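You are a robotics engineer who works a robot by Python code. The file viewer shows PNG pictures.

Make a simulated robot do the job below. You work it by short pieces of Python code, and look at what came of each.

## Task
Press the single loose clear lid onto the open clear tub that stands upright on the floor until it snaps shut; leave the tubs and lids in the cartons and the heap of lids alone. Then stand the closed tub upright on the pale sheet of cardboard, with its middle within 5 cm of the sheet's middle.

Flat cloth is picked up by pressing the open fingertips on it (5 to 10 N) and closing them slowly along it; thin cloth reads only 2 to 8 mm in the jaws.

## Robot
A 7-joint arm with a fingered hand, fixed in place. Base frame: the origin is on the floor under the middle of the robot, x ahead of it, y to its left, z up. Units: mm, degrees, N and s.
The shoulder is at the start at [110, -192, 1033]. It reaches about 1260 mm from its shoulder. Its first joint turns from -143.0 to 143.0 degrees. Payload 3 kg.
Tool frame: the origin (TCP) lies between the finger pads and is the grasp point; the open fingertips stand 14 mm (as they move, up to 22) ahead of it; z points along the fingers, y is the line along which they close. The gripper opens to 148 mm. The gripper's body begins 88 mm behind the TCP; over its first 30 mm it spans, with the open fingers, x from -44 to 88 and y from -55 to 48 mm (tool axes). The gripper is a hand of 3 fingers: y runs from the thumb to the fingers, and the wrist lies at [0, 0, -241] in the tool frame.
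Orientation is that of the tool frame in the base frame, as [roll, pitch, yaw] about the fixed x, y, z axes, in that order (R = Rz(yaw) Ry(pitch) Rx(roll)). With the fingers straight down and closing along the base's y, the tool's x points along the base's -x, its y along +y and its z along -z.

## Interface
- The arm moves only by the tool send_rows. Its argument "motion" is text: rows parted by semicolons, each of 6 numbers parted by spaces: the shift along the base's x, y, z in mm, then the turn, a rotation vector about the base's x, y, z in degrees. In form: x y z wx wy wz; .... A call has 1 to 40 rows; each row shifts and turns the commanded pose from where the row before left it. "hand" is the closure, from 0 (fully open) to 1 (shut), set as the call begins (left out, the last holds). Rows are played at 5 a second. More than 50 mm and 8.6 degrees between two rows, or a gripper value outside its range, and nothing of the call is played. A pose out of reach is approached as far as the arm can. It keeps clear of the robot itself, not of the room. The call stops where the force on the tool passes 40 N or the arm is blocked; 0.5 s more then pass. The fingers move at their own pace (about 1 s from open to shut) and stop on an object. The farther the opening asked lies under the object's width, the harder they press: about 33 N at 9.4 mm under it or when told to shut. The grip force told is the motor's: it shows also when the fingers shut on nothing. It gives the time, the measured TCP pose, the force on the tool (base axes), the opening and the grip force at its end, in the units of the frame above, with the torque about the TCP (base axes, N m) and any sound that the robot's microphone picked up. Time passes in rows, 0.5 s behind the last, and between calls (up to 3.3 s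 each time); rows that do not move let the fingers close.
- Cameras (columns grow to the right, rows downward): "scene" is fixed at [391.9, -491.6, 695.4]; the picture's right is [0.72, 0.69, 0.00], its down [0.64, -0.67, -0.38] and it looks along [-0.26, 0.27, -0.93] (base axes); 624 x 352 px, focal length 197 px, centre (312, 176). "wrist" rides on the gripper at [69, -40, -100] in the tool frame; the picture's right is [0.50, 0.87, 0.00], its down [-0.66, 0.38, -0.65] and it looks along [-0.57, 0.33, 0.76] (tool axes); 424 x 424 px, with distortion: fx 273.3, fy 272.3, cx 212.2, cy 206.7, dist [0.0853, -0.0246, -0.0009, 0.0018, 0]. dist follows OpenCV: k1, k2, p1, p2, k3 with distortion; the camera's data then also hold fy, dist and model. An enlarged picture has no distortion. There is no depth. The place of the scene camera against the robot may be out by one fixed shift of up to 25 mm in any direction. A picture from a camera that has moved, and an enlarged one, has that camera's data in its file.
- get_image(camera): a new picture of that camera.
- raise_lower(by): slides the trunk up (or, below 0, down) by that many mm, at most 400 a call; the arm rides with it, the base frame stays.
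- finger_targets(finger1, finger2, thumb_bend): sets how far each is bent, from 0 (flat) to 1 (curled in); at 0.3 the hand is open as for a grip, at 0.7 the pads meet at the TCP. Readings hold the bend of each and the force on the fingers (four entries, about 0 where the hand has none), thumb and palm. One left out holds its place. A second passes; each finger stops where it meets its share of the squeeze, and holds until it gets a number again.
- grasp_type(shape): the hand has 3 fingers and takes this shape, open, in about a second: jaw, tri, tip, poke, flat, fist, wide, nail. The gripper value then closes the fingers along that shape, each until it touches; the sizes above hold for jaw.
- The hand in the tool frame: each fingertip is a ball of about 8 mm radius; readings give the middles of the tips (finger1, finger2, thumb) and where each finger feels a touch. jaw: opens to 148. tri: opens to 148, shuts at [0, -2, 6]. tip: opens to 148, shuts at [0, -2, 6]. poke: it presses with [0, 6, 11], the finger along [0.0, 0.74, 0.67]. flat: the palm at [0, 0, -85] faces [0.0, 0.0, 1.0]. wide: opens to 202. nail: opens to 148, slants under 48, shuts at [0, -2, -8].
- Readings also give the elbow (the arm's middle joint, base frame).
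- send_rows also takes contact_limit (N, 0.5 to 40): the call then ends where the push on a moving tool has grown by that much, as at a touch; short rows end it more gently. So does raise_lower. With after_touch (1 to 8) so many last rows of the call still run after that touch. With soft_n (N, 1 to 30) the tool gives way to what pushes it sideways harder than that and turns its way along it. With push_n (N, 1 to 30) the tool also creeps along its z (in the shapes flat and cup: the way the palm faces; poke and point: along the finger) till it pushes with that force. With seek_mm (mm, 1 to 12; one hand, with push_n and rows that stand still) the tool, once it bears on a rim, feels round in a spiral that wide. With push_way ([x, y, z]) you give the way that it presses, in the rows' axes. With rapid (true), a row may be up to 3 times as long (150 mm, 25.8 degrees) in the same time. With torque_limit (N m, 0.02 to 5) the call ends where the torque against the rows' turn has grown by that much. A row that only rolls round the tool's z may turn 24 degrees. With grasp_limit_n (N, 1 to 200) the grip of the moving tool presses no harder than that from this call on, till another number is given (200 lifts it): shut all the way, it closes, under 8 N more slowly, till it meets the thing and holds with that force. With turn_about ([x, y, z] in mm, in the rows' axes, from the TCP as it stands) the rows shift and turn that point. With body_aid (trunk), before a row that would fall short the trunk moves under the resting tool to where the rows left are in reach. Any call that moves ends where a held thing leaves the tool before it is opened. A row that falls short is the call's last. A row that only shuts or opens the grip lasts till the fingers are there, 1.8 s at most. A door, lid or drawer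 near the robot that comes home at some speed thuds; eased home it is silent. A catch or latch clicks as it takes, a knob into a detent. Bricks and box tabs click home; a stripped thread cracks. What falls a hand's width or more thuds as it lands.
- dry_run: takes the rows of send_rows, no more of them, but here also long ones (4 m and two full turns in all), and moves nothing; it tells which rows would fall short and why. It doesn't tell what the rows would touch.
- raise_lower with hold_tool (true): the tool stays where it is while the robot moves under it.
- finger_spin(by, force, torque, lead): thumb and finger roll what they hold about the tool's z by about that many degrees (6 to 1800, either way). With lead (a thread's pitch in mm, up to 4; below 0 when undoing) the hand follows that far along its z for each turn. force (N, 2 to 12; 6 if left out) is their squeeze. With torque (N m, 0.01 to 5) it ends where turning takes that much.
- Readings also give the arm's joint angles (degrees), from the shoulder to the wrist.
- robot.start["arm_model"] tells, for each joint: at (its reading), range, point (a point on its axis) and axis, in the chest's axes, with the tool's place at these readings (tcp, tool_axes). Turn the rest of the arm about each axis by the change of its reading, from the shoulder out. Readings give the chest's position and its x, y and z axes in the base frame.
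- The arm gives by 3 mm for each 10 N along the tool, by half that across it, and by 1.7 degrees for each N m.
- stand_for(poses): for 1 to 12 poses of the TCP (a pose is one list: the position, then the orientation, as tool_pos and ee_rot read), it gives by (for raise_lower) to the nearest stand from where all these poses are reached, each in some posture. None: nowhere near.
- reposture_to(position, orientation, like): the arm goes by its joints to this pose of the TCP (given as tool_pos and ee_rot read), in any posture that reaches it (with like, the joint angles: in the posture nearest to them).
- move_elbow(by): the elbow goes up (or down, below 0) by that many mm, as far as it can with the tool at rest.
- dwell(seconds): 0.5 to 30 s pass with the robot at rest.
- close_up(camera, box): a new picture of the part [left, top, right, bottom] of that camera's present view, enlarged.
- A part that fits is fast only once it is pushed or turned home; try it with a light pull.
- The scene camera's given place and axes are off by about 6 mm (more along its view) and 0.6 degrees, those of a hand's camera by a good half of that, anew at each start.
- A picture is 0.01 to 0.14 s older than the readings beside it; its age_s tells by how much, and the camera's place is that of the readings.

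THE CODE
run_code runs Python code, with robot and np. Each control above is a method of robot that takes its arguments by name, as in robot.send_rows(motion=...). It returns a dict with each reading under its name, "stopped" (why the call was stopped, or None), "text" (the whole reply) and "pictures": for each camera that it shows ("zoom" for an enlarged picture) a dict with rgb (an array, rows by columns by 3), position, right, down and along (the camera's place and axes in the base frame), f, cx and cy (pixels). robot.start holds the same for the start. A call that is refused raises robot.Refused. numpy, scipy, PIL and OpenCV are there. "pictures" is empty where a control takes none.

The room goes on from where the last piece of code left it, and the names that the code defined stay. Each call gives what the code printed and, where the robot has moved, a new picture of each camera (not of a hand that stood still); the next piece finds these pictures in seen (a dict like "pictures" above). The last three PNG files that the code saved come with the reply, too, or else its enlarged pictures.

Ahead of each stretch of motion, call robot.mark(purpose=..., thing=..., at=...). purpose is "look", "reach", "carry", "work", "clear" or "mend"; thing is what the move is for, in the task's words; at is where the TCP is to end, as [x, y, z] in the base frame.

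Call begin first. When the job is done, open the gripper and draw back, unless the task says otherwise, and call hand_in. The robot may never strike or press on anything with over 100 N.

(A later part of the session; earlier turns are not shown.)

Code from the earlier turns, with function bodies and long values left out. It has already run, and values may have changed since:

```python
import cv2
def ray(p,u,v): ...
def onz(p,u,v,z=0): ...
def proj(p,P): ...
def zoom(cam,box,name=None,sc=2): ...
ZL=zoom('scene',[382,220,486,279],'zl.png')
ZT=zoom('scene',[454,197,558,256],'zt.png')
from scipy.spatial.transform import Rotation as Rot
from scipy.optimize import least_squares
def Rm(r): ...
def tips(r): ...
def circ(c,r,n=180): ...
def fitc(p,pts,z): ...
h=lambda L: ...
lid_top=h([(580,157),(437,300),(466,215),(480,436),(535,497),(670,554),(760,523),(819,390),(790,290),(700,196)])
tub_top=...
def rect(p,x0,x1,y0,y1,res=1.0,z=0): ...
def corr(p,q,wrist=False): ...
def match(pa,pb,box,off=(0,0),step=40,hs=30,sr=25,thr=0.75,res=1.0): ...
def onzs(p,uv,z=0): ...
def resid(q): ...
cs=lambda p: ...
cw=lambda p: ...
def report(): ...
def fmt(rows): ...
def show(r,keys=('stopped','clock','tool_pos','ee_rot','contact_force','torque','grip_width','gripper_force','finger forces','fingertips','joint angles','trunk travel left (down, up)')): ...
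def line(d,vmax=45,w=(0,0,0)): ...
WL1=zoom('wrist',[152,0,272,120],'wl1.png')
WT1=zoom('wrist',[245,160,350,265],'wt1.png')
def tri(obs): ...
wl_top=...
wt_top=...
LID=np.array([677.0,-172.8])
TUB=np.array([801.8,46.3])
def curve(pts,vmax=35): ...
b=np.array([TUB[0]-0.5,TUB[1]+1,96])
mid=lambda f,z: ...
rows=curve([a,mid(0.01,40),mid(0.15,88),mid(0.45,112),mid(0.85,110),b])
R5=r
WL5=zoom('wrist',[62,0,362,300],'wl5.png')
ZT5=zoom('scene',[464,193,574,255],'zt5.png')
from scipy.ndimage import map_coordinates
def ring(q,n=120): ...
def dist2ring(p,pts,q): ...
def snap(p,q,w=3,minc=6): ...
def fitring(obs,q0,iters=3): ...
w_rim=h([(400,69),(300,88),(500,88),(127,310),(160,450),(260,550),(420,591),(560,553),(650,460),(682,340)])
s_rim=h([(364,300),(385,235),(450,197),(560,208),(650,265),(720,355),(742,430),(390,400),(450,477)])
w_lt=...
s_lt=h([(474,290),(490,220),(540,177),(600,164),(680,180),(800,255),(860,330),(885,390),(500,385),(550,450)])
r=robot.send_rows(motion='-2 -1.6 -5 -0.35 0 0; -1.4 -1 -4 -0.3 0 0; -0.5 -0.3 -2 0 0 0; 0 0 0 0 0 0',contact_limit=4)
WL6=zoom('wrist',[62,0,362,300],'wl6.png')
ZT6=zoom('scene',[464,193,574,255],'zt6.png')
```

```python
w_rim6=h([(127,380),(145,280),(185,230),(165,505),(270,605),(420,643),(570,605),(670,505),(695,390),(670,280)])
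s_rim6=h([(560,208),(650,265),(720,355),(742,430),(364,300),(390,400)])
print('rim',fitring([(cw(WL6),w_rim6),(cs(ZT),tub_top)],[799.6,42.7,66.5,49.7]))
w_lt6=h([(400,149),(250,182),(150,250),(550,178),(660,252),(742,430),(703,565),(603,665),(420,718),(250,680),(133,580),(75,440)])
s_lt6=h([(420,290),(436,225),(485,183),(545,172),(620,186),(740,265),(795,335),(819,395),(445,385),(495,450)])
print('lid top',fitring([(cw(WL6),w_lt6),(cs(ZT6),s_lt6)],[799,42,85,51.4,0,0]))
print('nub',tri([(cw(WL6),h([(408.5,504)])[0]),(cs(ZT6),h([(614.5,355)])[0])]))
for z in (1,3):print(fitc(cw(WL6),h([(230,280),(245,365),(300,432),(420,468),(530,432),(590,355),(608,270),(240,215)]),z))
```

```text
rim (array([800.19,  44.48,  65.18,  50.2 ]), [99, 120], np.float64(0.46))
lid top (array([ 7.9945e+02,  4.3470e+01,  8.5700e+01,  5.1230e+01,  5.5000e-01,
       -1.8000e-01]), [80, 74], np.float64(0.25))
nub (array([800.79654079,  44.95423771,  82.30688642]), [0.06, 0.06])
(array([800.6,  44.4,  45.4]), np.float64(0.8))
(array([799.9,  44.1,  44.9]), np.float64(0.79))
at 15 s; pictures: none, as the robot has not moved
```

```python
def fitz(p,pts,z,r0,c0,free_r=True):
    f=lambda q:np.r_[q[0],q[1],z,q[2]]
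    q=least_squares(lambda q:dist2ring(p,pts,f(q)),[*c0,r0]).x
    for i in range(3):
        P=snap(p,f(q),w=2);q=least_squares(lambda q:dist2ring(p,P,f(q)),q,loss='cauchy',f_scale=0.5).x
    return q.round(2)
for zr in (65.5,66.5):
  cS=fitz(cs(ZT),tub_top,zr,50,TUB);cW=fitz(cw(WL6),w_rim6,zr,50,TUB);print('rim',zr,cS,cW)
  for dz in (16,17,18,19,20):
    print(dz,'scene',(onz(cs(ZT6),*h([(614.5,355)])[0],zr+dz)[:2]-cS[:2]).round(1),'wrist',(onz(cw(WL6),*h([(408.5,504)])[0],zr+dz)[:2]-cW[:2]).round(1),
      ' ring: ',(fitz(cs(ZT6),s_lt6,zr+dz+1,51,TUB)-cS).round(1),(fitz(cw(WL6),w_lt6,zr+dz+1,51,TUB)-cW).round(1))
```

```text
rim 65.5 [800.04  43.66  49.79] [800.09  44.47  50.14]
16 scene [1.3 2. ] wrist [1.1 0.7]  ring:  [1.5 2.2 1.9] [1.3 0.8 3.2]
17 scene [0.7 1.2] wrist [0.5 0.4]  ring:  [0.8 1.4 1.8] [0.6 0.5 2.7]
18 scene [0.1 0.3] wrist [-0.1  0.1]  ring:  [0.2 0.6 1.7] [0.  0.2 2.2]
19 scene [-0.6 -0.5] wrist [-0.7 -0.2]  ring:  [-0.4 -0.3  1.6] [-0.6 -0.1  1.7]
20 scene [-1.2 -1.3] wrist [-1.4 -0.5]  ring:  [-1.1 -1.1  1.5] [-1.2 -0.5  1.2]
rim 66.5 [799.43  42.85  49.71] [799.55  44.2   49.74]
16 scene [1.3 2. ] wrist [1.1 0.7]  ring:  [1.4 2.2 1.9] [1.2 0.8 3.1]
17 scene [0.7 1.1] wrist [0.4 0.4]  ring:  [0.8 1.4 1.8] [0.6 0.4 2.6]
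18 scene [0.1 0.3] wrist [-0.2  0.1]  ring:  [0.2 0.5 1.7] [-0.1  0.1  2.1]
19 scene [-0.6 -0.5] wrist [-0.8 -0.3]  ring:  [-0.5 -0.3  1.6] [-0.7 -0.2  1.6]
20 scene [-1.2 -1.4] wrist [-1.4 -0.6]  ring:  [-1.1 -1.1  1.5] [-1.3 -0.5  1.1]
at 15 s; pictures: none, as the robot has not moved
```

```python
robot.mark(purpose='work',thing='the loose clear lid onto the open clear tub',at=[797.6,45,68])
r=robot.send_rows(motion=fmt([[0.2,0.1,-2,0,0,0]]*2+[[0,0,-2,0,0,0]]*8),contact_limit=7);show(r);R7=r
WL7=zoom('wrist',[62,0,362,300],'wl7.png')
ZT7=zoom('scene',[464,193,574,255],'zt7.png')
```

```text
clock: 17.4
tool_pos: [797.4, 47.1, 69.0]
ee_rot: [-179.4, 0.0, -180.0]
contact_force: [-0.9, 0.4, 3.6]
torque: [-0.1, -0.06, -0.01]
grip_width: 96.9
gripper_force: 18.5
shape: jaw
bend: [0.44, 0.44, 0.44]
finger forces: [15.3, 14.8, 0.0, 0.0, 12.7, 0.1]
fingertips: [[49.7, 27.7, 5.7], [-49.4, 26.2, 5.6], [0.3, -59.0, 6.0]]
touch: [[44.9, 24.8, 5.9], [-44.5, 23.7, 6.2], [0.5, -55.3, 5.5]]
joint angles: [-42.0, 18.8, 14.3, 4.7, 15.3, -26.4, -75.4]
elbow: [560.8, -12.7, 456.0]
joints allow a turn about the tool's z of: [250.0, -100.0]
trunk travel left (down, up): [0.0, 890.0]
chest position: [-0.2, 1.4, 800.4]
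chest axes: [[1.0, 0.0, 0.0011], [0.0, 1.0, -0.0023], [-0.0011, 0.0023, 1.0]]
heard: snap
at 17 s; pictures: scene, wrist, wl7.png, zt7.png
```

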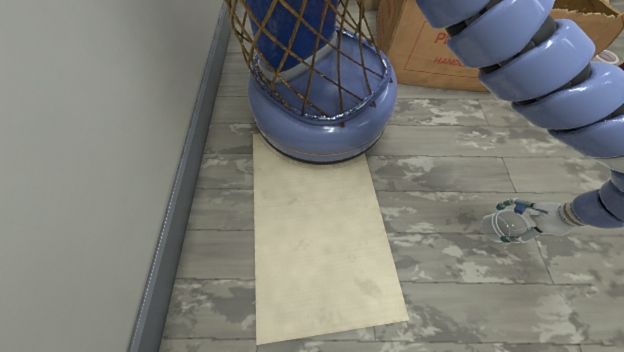

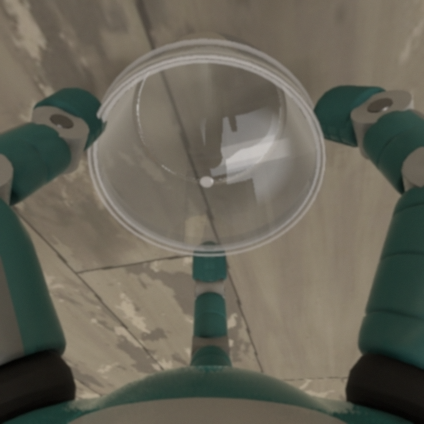

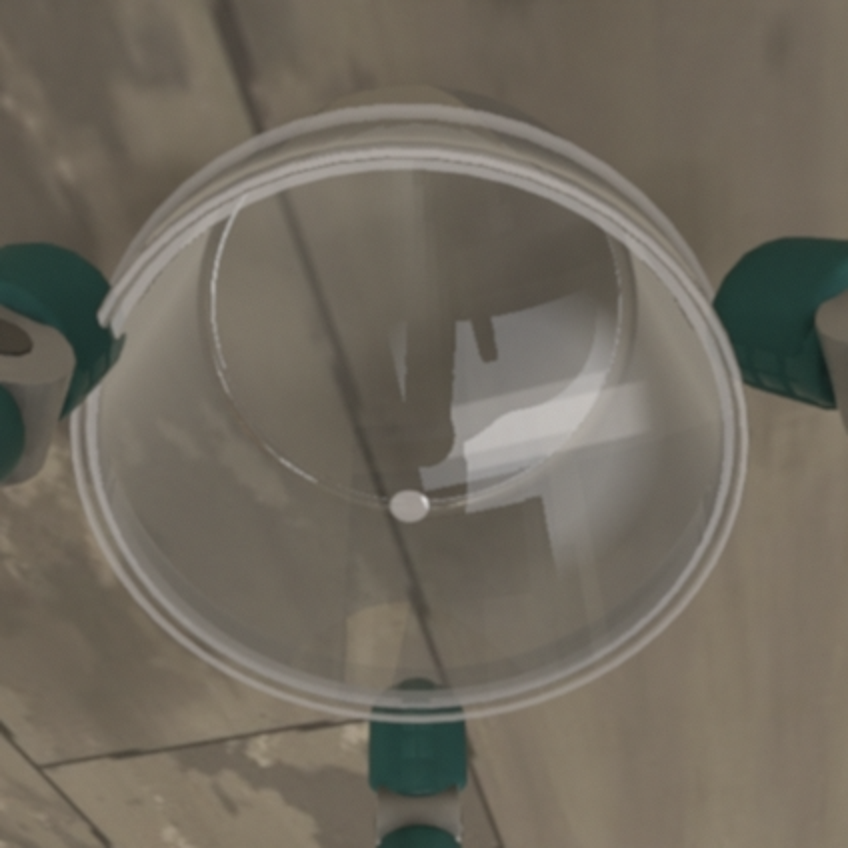

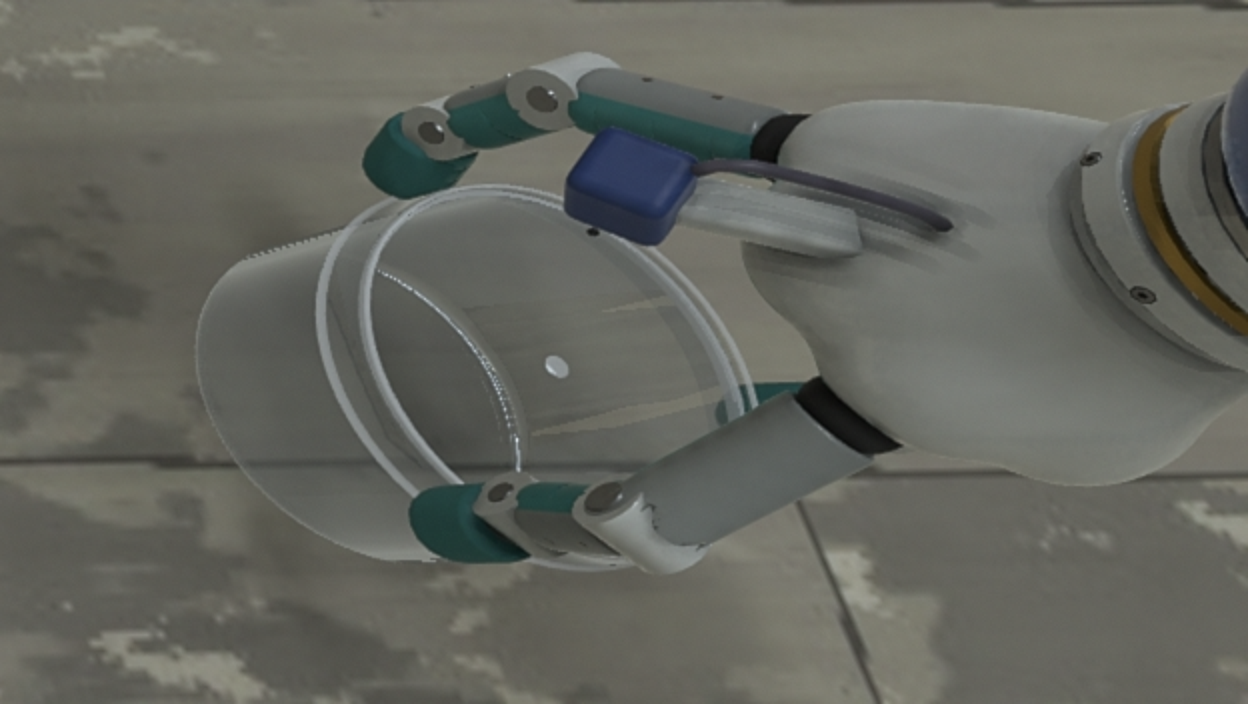

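```python
print(R7['stopped'])
robot.mark(purpose='work',thing='the loose clear lid onto the open clear tub',at=[797.4,47,67])
r=robot.send_rows(motion=fmt([[0,0,-1.2,0,0,0]]*4),contact_limit=12);show(r);R8=r
ZT8=zoom('scene',[464,193,574,255],'zt8.png')
robot.mark(purpose='work',thing='the lid on the tub (light pull)',at=[797.4,47,92])
r=robot.send_rows(motion=fmt([[0,0,3,0,0,0],[0,0,6,0,0,0],[0,0,9,0,0,0],[0,0,9,0,0,0],[0,0,0,0,0,0],[0,0,0,0,0,0]]));show(r);R9=r
WL9=zoom('wrist',[62,0,362,300],'wl9.png')
ZT9=zoom('scene',[464,193,574,255],'zt9.png')
```

```text
None
clock: 19.1
tool_pos: [799.1, 44.9, 68.9]
ee_rot: [-179.3, 0.0, 179.9]
contact_force: [-1.1, 0.1, 2.7]
torque: [-0.07, 0.08, 0.0]
grip_width: 96.8
gripper_force: 17.9
shape: jaw
bend: [0.44, 0.44, 0.44]
finger forces: [16.0, 16.0, 0.1, 0.1, 12.6, 0.0]
fingertips: [[49.7, 27.7, 5.7], [-49.1, 27.1, 5.9], [0.4, -58.0, 5.8]]
touch: [[46.2, 25.0, 6.4], [-44.3, 23.7, 6.1], [-0.3, -55.3, 6.2]]
joint angles: [-41.7, 19.0, 14.2, 4.5, 14.8, -26.3, -75.4]
elbow: [562.1, -13.1, 455.6]
joints allow a turn about the tool's z of: [250.0, -100.0]
trunk travel left (down, up): [-3.0, 887.0]
chest position: [-0.2, 1.4, 800.0]
chest axes: [[1.0, 0.0, 0.0011], [0.0, 1.0, -0.0023], [-0.0011, 0.0023, 1.0]]
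stopped in row 4: the force on the tool changed by as much as was asked; the commanded pose now lies on the row's line, as far along as the tool got
clock: 20.5
tool_pos: [796.9, 45.0, 93.0]
ee_rot: [-179.4, -0.1, -180.0]
contact_force: [0.3, -0.5, -0.1]
mean force: [-0.54, -0.06, 0.03]
torque: [0.02, -0.03, -0.02]
grip_width: 96.8
gripper_force: 18.1
shape: jaw
bend: [0.44, 0.44, 0.44]
finger forces: [15.6, 16.0, 0.1, 0.0, 12.8, 0.1]
fingertips: [[49.7, 27.7, 5.7], [-49.1, 27.1, 5.9], [0.4, -58.0, 5.8]]
touch: [[45.4, 25.0, 6.0], [-44.7, 23.9, 6.0], [0.2, -55.0, 5.8]]
joint angles: [-42.8, 17.3, 15.5, 7.9, 18.1, -29.3, -73.2]
elbow: [555.8, -25.1, 451.2]
joints allow a turn about the tool's z of: [250.0, -100.0]
trunk travel left (down, up): [-3.0, 887.0]
chest position: [-0.0, 1.4, 800.3]
chest axes: [[1.0, 0.0, 0.0009], [0.0, 1.0, -0.0023], [-0.0009, 0.0023, 1.0]]
at 20 s; pictures: scene, wrist, zt8.png, wl9.png, zt9.png
```

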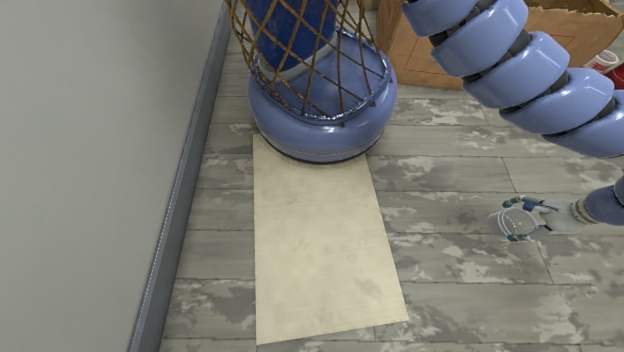

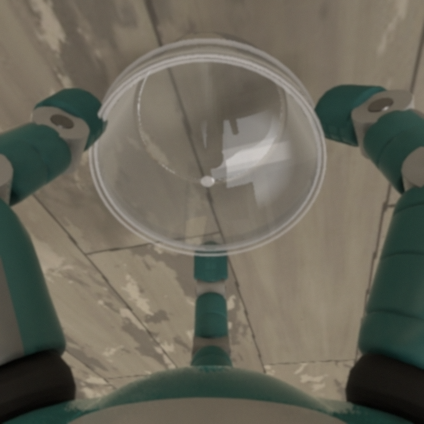

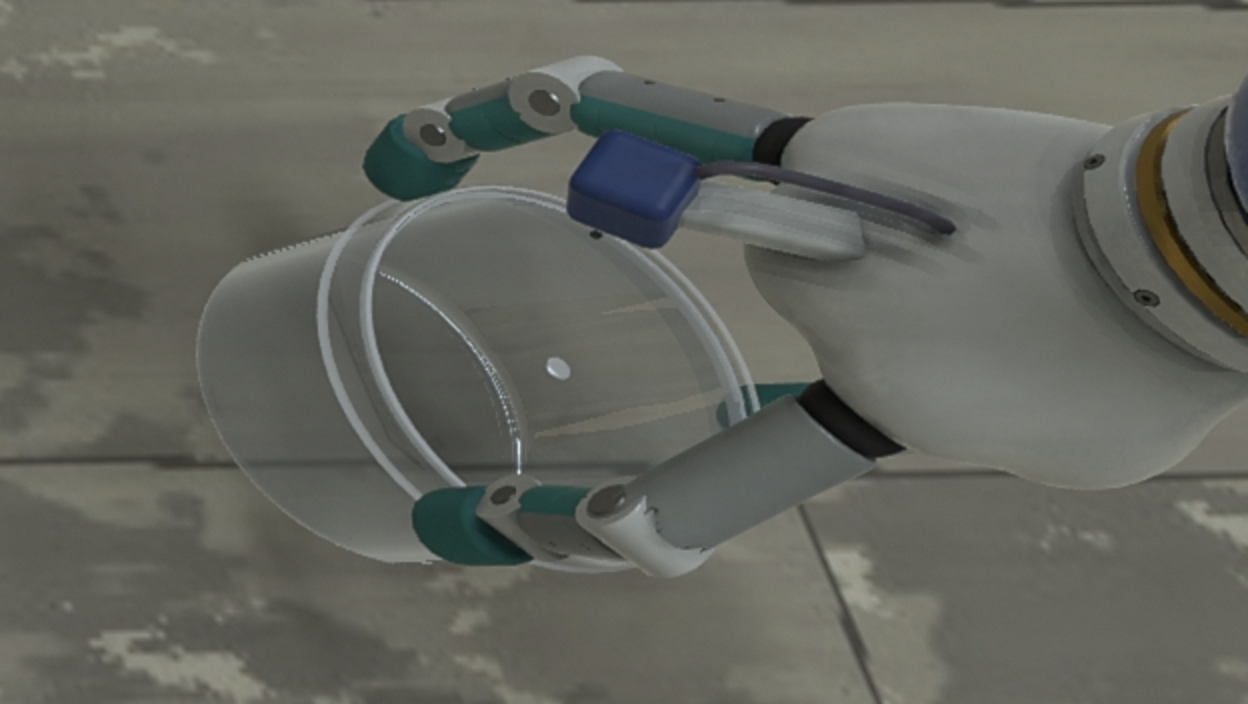

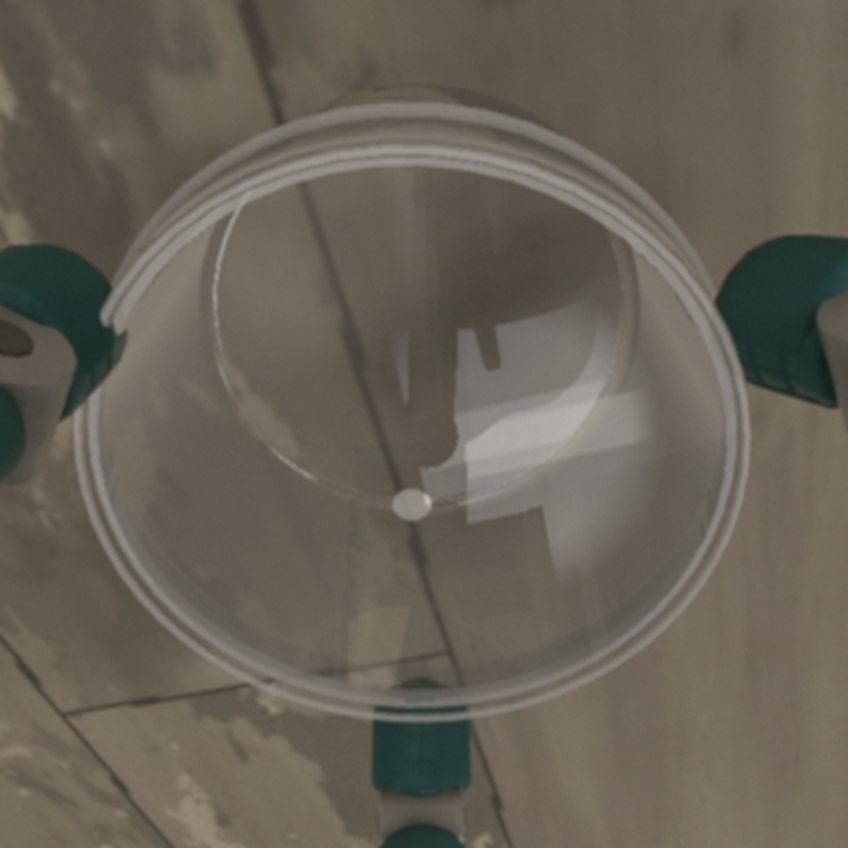

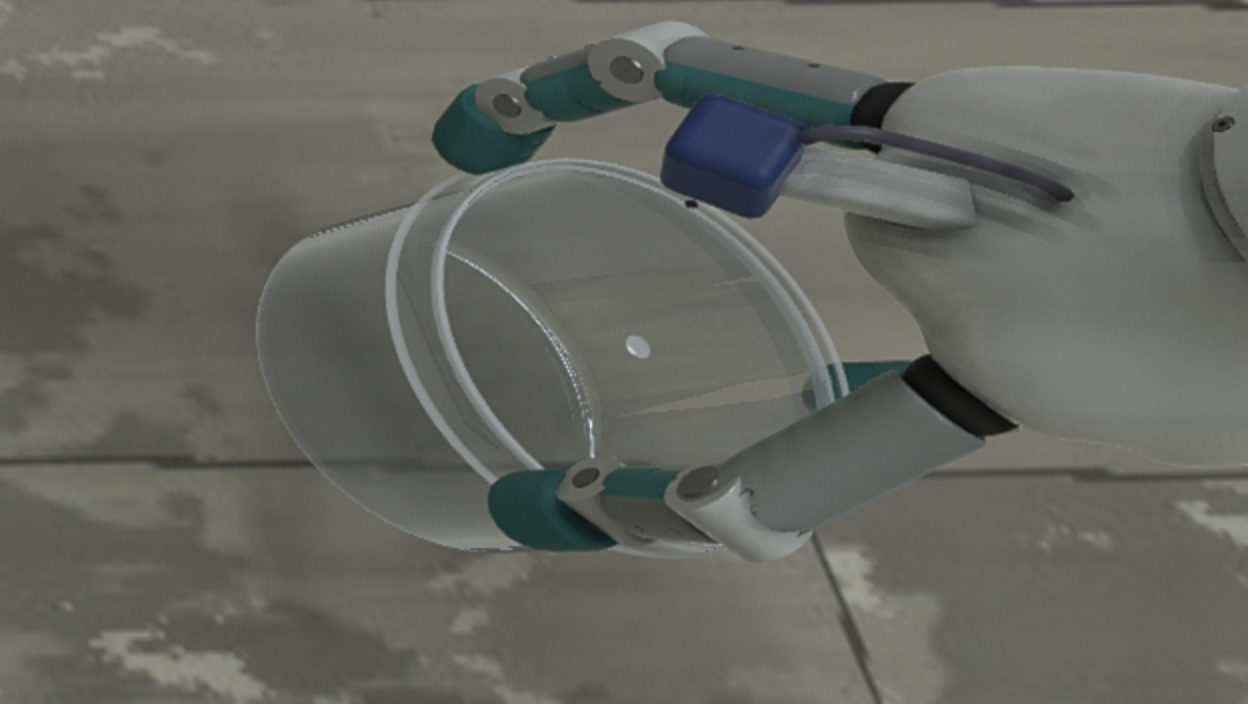

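```python
ZA=zoom('scene',[225,115,329,174],'za.png')
ZB=zoom('scene',[240,262,420,352],'zb.png')
a=np.array(R9['tool_pos']);SH=np.array([306.5,-346])
for zc in (100,130):
    rows=curve([a,[700,-60,zc+10],[480,-260,zc+10],[*SH,zc]],45)
    print(zc,len(rows),robot.dry_run(motion=fmt(rows+[[0,0,70-zc,0,0,0]]))['text'].split('\n')[0])
print(robot.stand_for(poses=[[*SH,70,180,0,180],[*SH,110,180,0,180]])['text'])
print(robot.stand_for(poses=[[*SH,70,180,0,180],[*SH,110,180,0,180],[*SH,180,180,0,180]])['text'])
```

```text
100 16 would fall short: row 14, 15, 16 (row 14: joint 3, 4 at its end (1 is at the shoulder); short by 41.0 mm and 0.0 degrees; the last pose is in reach with the trunk moved by 50.0 mm; with body_aid the robot looks for a place from which the rows are in reach)
130 17 would fall short: row 14, 15, 16, 17, 18 (row 14: joint 3, 4 at its end (1 is at the shoulder); short by 43.0 mm and 0.0 degrees; the last pose is in reach with the trunk moved by 50.0 mm; with body_aid the robot looks for a place from which the rows are in reach)
by: 100.0
by: 200.0
at 20 s; pictures: scene, wrist, za.png, zb.png
```

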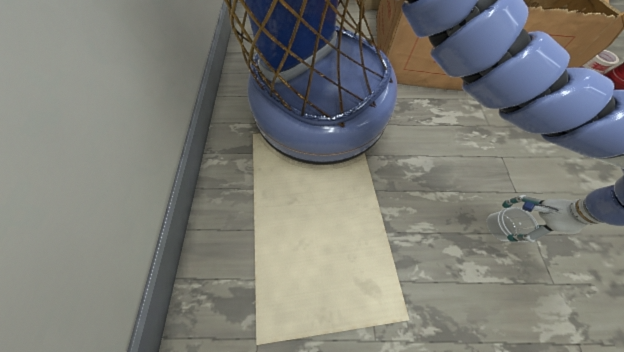

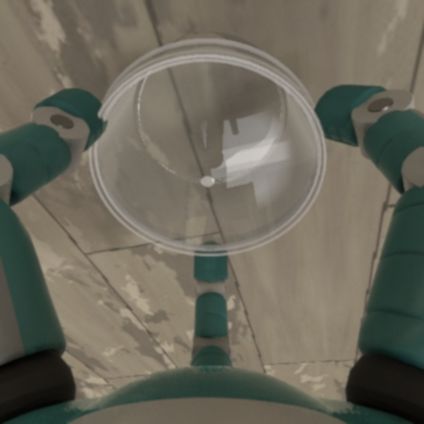

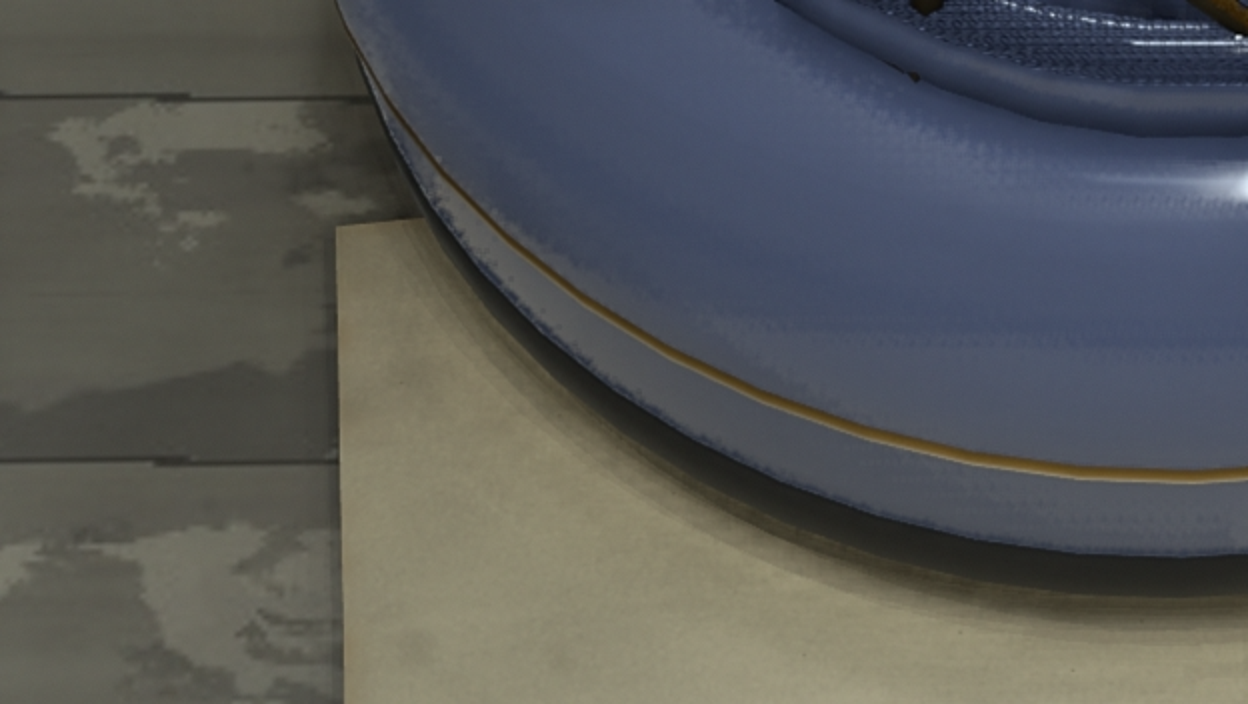

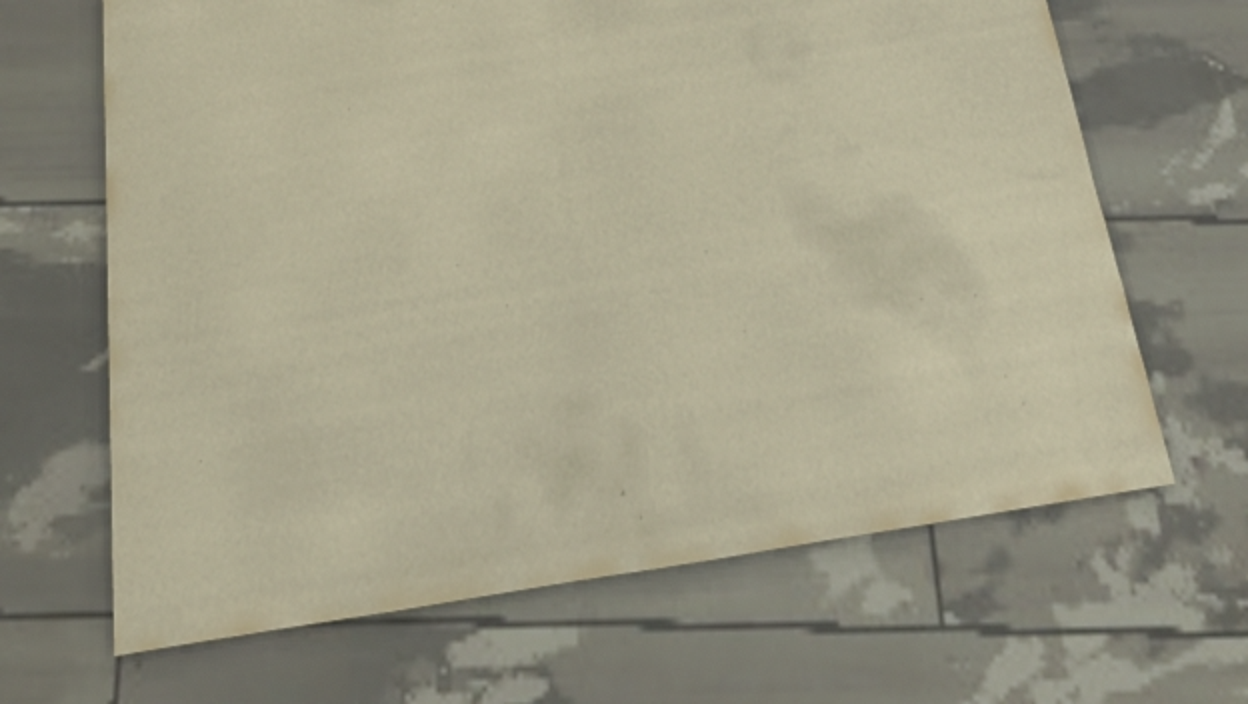

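```python
C=np.array([onz(cs(ZA),*h([(336,227)])[0],2),onz(cs(ZB),*h([(114,656)])[0],2),onz(cs(ZB),*h([(1174,484)])[0],2)])
SH=((C[0]+C[2])/2)[:2];print(C.round(1),SH,np.linalg.norm(C[1]-C[0]),np.linalg.norm(C[2]-C[1]))
robot.mark(purpose='carry',thing='the closed tub',at=[797,45,293])
r=robot.raise_lower(by=200);show(r);R10=r
a=np.array(r['tool_pos']);b=np.array([SH[0]-0.5,SH[1]+2,92])
rows=curve([a,[690,-70,a[2]-25],[470,-255,190],[340,-332,122],b],45)
print(len(rows),robot.dry_run(motion=fmt(rows+[[0,0,-24,0,0,0]]))['text'].split('\n')[0])
```

```text
[[-115.9 -297.     2. ]
 [ 450.2 -747.6    2. ]
 [ 731.4 -394.5    2. ]] [ 307.74434417 -345.75064632] 723.5016302774937 451.36451770893075
clock: 23.7
tool_pos: [795.3, 44.6, 293.8]
ee_rot: [-179.4, -0.2, -180.0]
contact_force: [-0.2, 0.0, -0.4]
torque: [0.0, 0.02, -0.02]
grip_width: 97.2
gripper_force: 18.0
shape: jaw
bend: [0.44, 0.44, 0.44]
finger forces: [15.6, 15.1, 0.1, 0.1, 11.9, 0.1]
fingertips: [[49.1, 28.3, 6.2], [-49.1, 27.1, 5.9], [0.4, -58.0, 5.8]]
touch: [[44.4, 25.0, 6.4], [-44.7, 24.7, 5.4], [0.5, -55.4, 5.8]]
joint angles: [-43.2, 17.4, 15.7, 7.6, 18.3, -29.2, -73.5]
elbow: [552.8, -25.2, 650.8]
trunk travel left (down, up): [-203.0, 687.0]
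chest position: [-0.6, 2.4, 1000.9]
chest axes: [[1.0, 0.0, 0.0009], [0.0, 1.0, -0.0023], [-0.0009, 0.0023, 1.0]]
17 every row is in reach
at 24 s; pictures: scene, wrist
```

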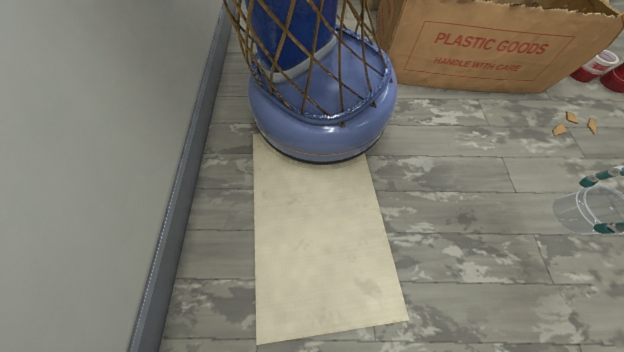

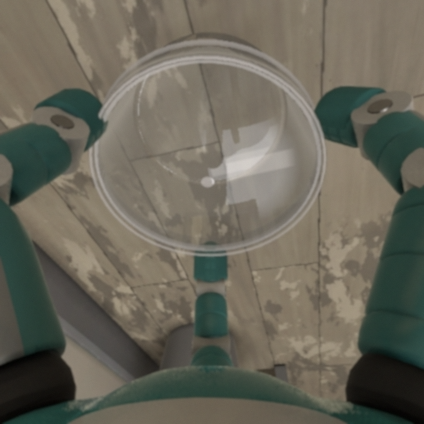

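```python
robot.mark(purpose='carry',thing='the closed tub',at=[float(b[0]),float(b[1]),71])
r=robot.send_rows(motion=fmt(rows));show(r);R11=r
```

```text
clock: 27.8
tool_pos: [309.6, -344.1, 92.6]
ee_rot: [-179.5, 0.1, -180.0]
contact_force: [0.0, 0.3, -0.5]
torque: [0.01, 0.01, 0.02]
grip_width: 97.0
gripper_force: 17.9
shape: jaw
bend: [0.44, 0.44, 0.44]
finger forces: [14.8, 14.7, 0.0, 0.0, 12.3, 0.1]
fingertips: [[48.7, 27.6, 6.3], [-49.1, 27.1, 5.9], [0.4, -58.0, 5.8]]
touch: [[44.6, 26.0, 6.7], [-45.2, 24.7, 6.1], [0.8, -55.3, 6.3]]
joint angles: [-10.8, -10.8, 28.5, 25.3, 51.4, -21.6, -68.5]
elbow: [109.4, -417.4, 527.6]
joints allow a turn about the tool's z of: [40.0, -210.0]
trunk travel left (down, up): [-203.0, 687.0]
chest position: [-2.3, 1.0, 1001.6]
chest axes: [[1.0, -0.0001, 0.0027], [0.0001, 1.0, -0.0008], [-0.0027, 0.0008, 1.0]]
at 28 s; pictures: scene, wrist
```

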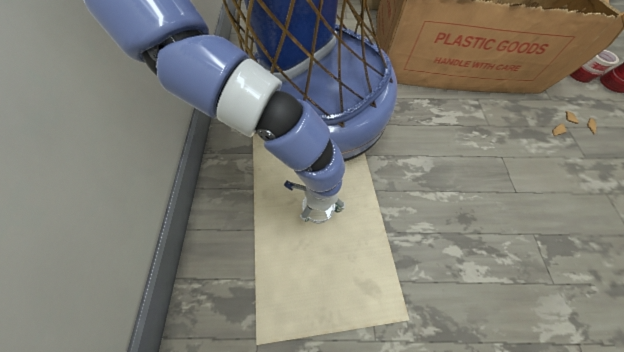

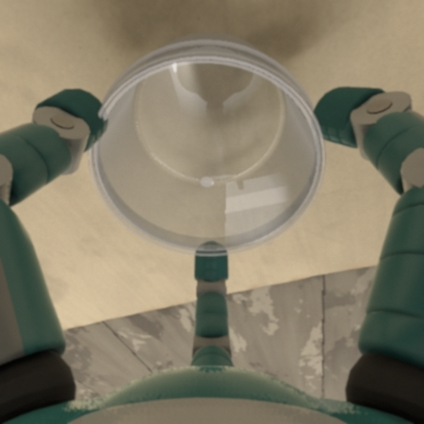

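```python
robot.mark(purpose='carry',thing='the closed tub',at=[308,-344,71])
r=robot.send_rows(motion=fmt([[-1,0,-5,0,0,0],[-0.8,0,-5,0,0,0],[0,0,-4,0,0,0],[0,0,-3,0,0,0]]+[[0,0,-2,0,0,0]]*6),contact_limit=3.5);show(r);R12=r
```

```text
clock: 29.8
tool_pos: [304.7, -342.2, 72.6]
ee_rot: [-179.4, 0.1, -180.0]
contact_force: [0.1, -0.4, -0.1]
torque: [0.01, -0.03, 0.01]
grip_width: 96.8
gripper_force: 17.5
shape: jaw
bend: [0.44, 0.44, 0.44]
finger forces: [14.6, 15.8, 0.1, 0.0, 12.6, 0.0]
fingertips: [[48.8, 28.2, 6.3], [-49.1, 27.1, 5.9], [0.4, -58.0, 5.8]]
touch: [[43.6, 25.1, 5.9], [-45.3, 24.3, 6.0], [0.2, -55.1, 6.3]]
joint angles: [-14.4, -10.6, 25.8, 24.1, 48.9, -20.9, -70.1]
elbow: [107.9, -416.0, 508.5]
joints allow a turn about the tool's z of: [60.0, -220.0]
trunk travel left (down, up): [-204.0, 686.0]
chest position: [-7.2, 6.3, 1002.6]
chest axes: [[1.0, 0.0001, 0.008], [0.0, 1.0, -0.0062], [-0.008, 0.0062, 0.9999]]
stopped in row 8: the force on the tool changed by as much as was asked; the commanded pose now lies on the row's line, as far along as the tool got
at 30 s; pictures: scene, wrist
```

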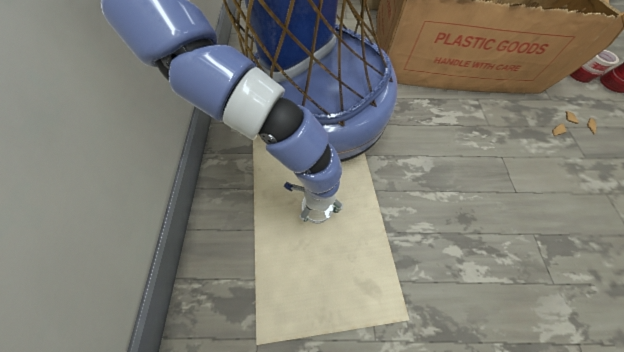

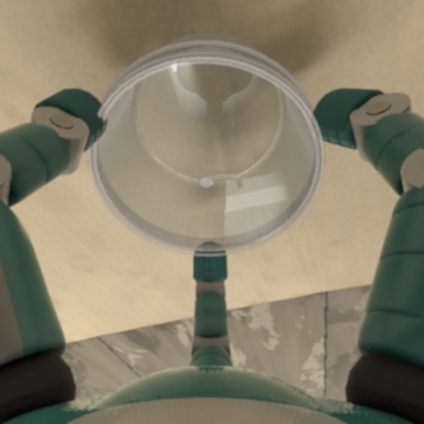

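```python
a=np.array(R12['tool_pos'])
rows=curve([a,a+[0,0,35],a+[25,15,85],a+[130,90,160]],40)
d=robot.dry_run(motion=fmt(rows))['text'].split('\n')[0];print(d, np.round(rows,1)[:,:3])
if d.startswith('every'):
    robot.mark(purpose='clear',thing='the closed tub',at=list(map(float,a+[130,90,160])))
    r=robot.send_rows(motion='0 0 0 0 0 0; 0 0 0 0 0 0',hand=0.0);print(r['grip_width'],r['finger forces'],r['contact_force'])
    if r['grip_width']>125:
        r=robot.send_rows(motion=fmt(rows));show(r)
        ZE=zoom('scene',[262,178,366,237],'ze.png')
```

```text
every row is in reach [[ 0.   0.  12.7]
 [ 1.   0.6 30.6]
 [17.8 10.6 33.6]
 [23.5 15.2 28.2]
 [26.1 18.2 23.7]
 [28.5 20.7 18.3]
 [23.3 17.4  9.9]
 [ 9.8  7.4  3. ]]
147.4 [0.0, 0.0, 0.0, 0.0, 0.0, 0.0] [0.9, 0.2, 0.6]
clock: 33.6
tool_pos: [435.8, -253.7, 231.8]
ee_rot: [-179.3, -0.1, -179.9]
contact_force: [-0.6, 1.1, 1.1]
torque: [-0.01, 0.04, -0.02]
grip_width: 147.4
gripper_force: 0.0
shape: jaw
bend: [0.3, 0.3, 0.3]
finger forces: [0.1, 0.0, 0.0, 0.0, 0.0, 0.0]
fingertips: [[71.6, 41.5, 6.9], [-70.7, 40.3, 6.1], [-0.2, -81.7, 5.9]]
joint angles: [1.3, -4.9, 27.3, 31.7, 52.3, -32.8, -61.8]
elbow: [211.3, -372.4, 552.6]
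joints allow a turn about the tool's z of: [320.0, -120.0]
trunk travel left (down, up): [-204.0, 686.0]
chest position: [-1.9, 1.2, 1003.5]
chest axes: [[1.0, -0.0001, 0.0023], [0.0001, 1.0, -0.0011], [-0.0023, 0.0011, 1.0]]
at 34 s; pictures: scene, wrist, ze.png
```

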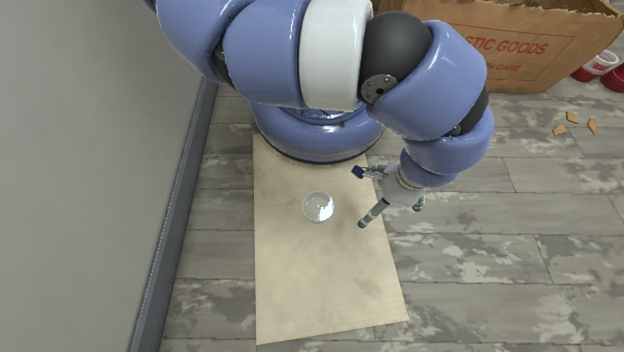

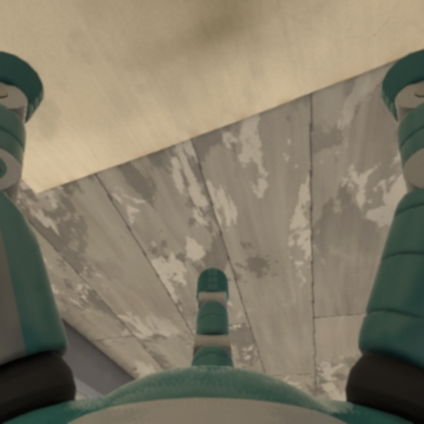

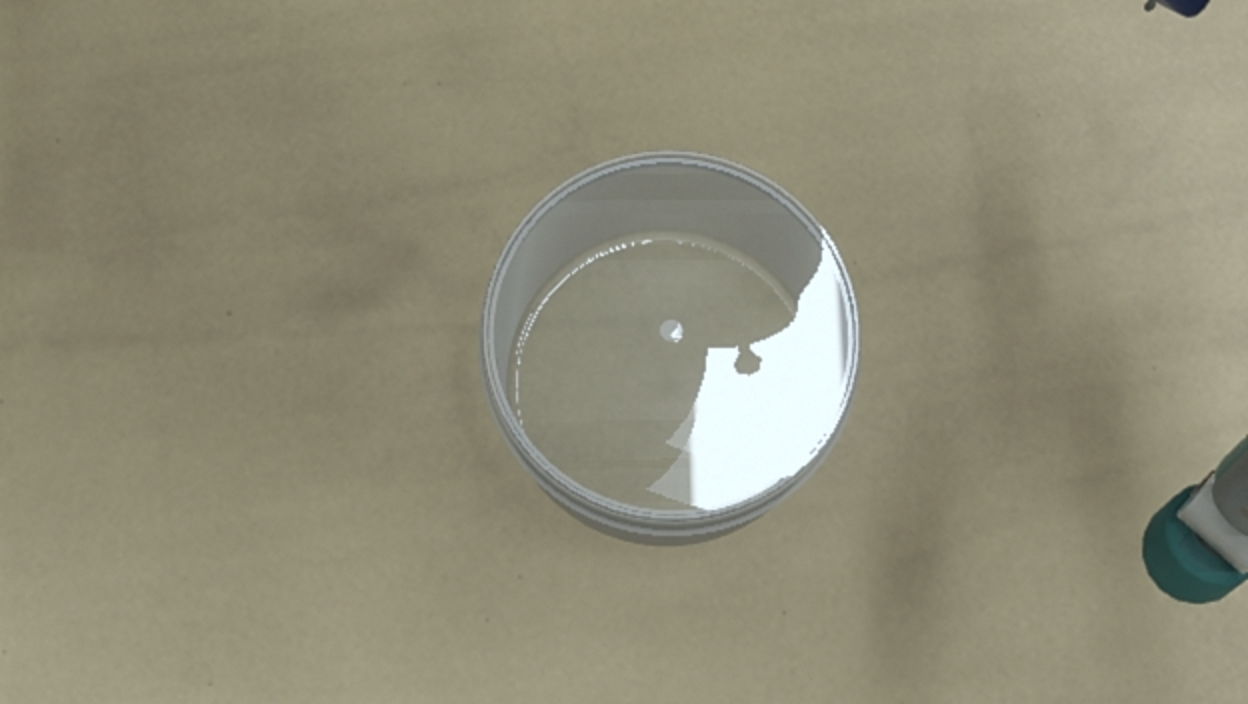

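```python
c=onz(cs(ZE),*h([(671,331)])[0],71);print(c,SH,np.linalg.norm(c[:2]-SH))
```

```text
[ 308.5916989  -345.08541681   71.        ] [ 307.74434417 -345.75064632] 1.077283777384751
at 34 s; pictures: none, as the robot has not moved
```

Request:
hand_in()

```text
Handed in.
```

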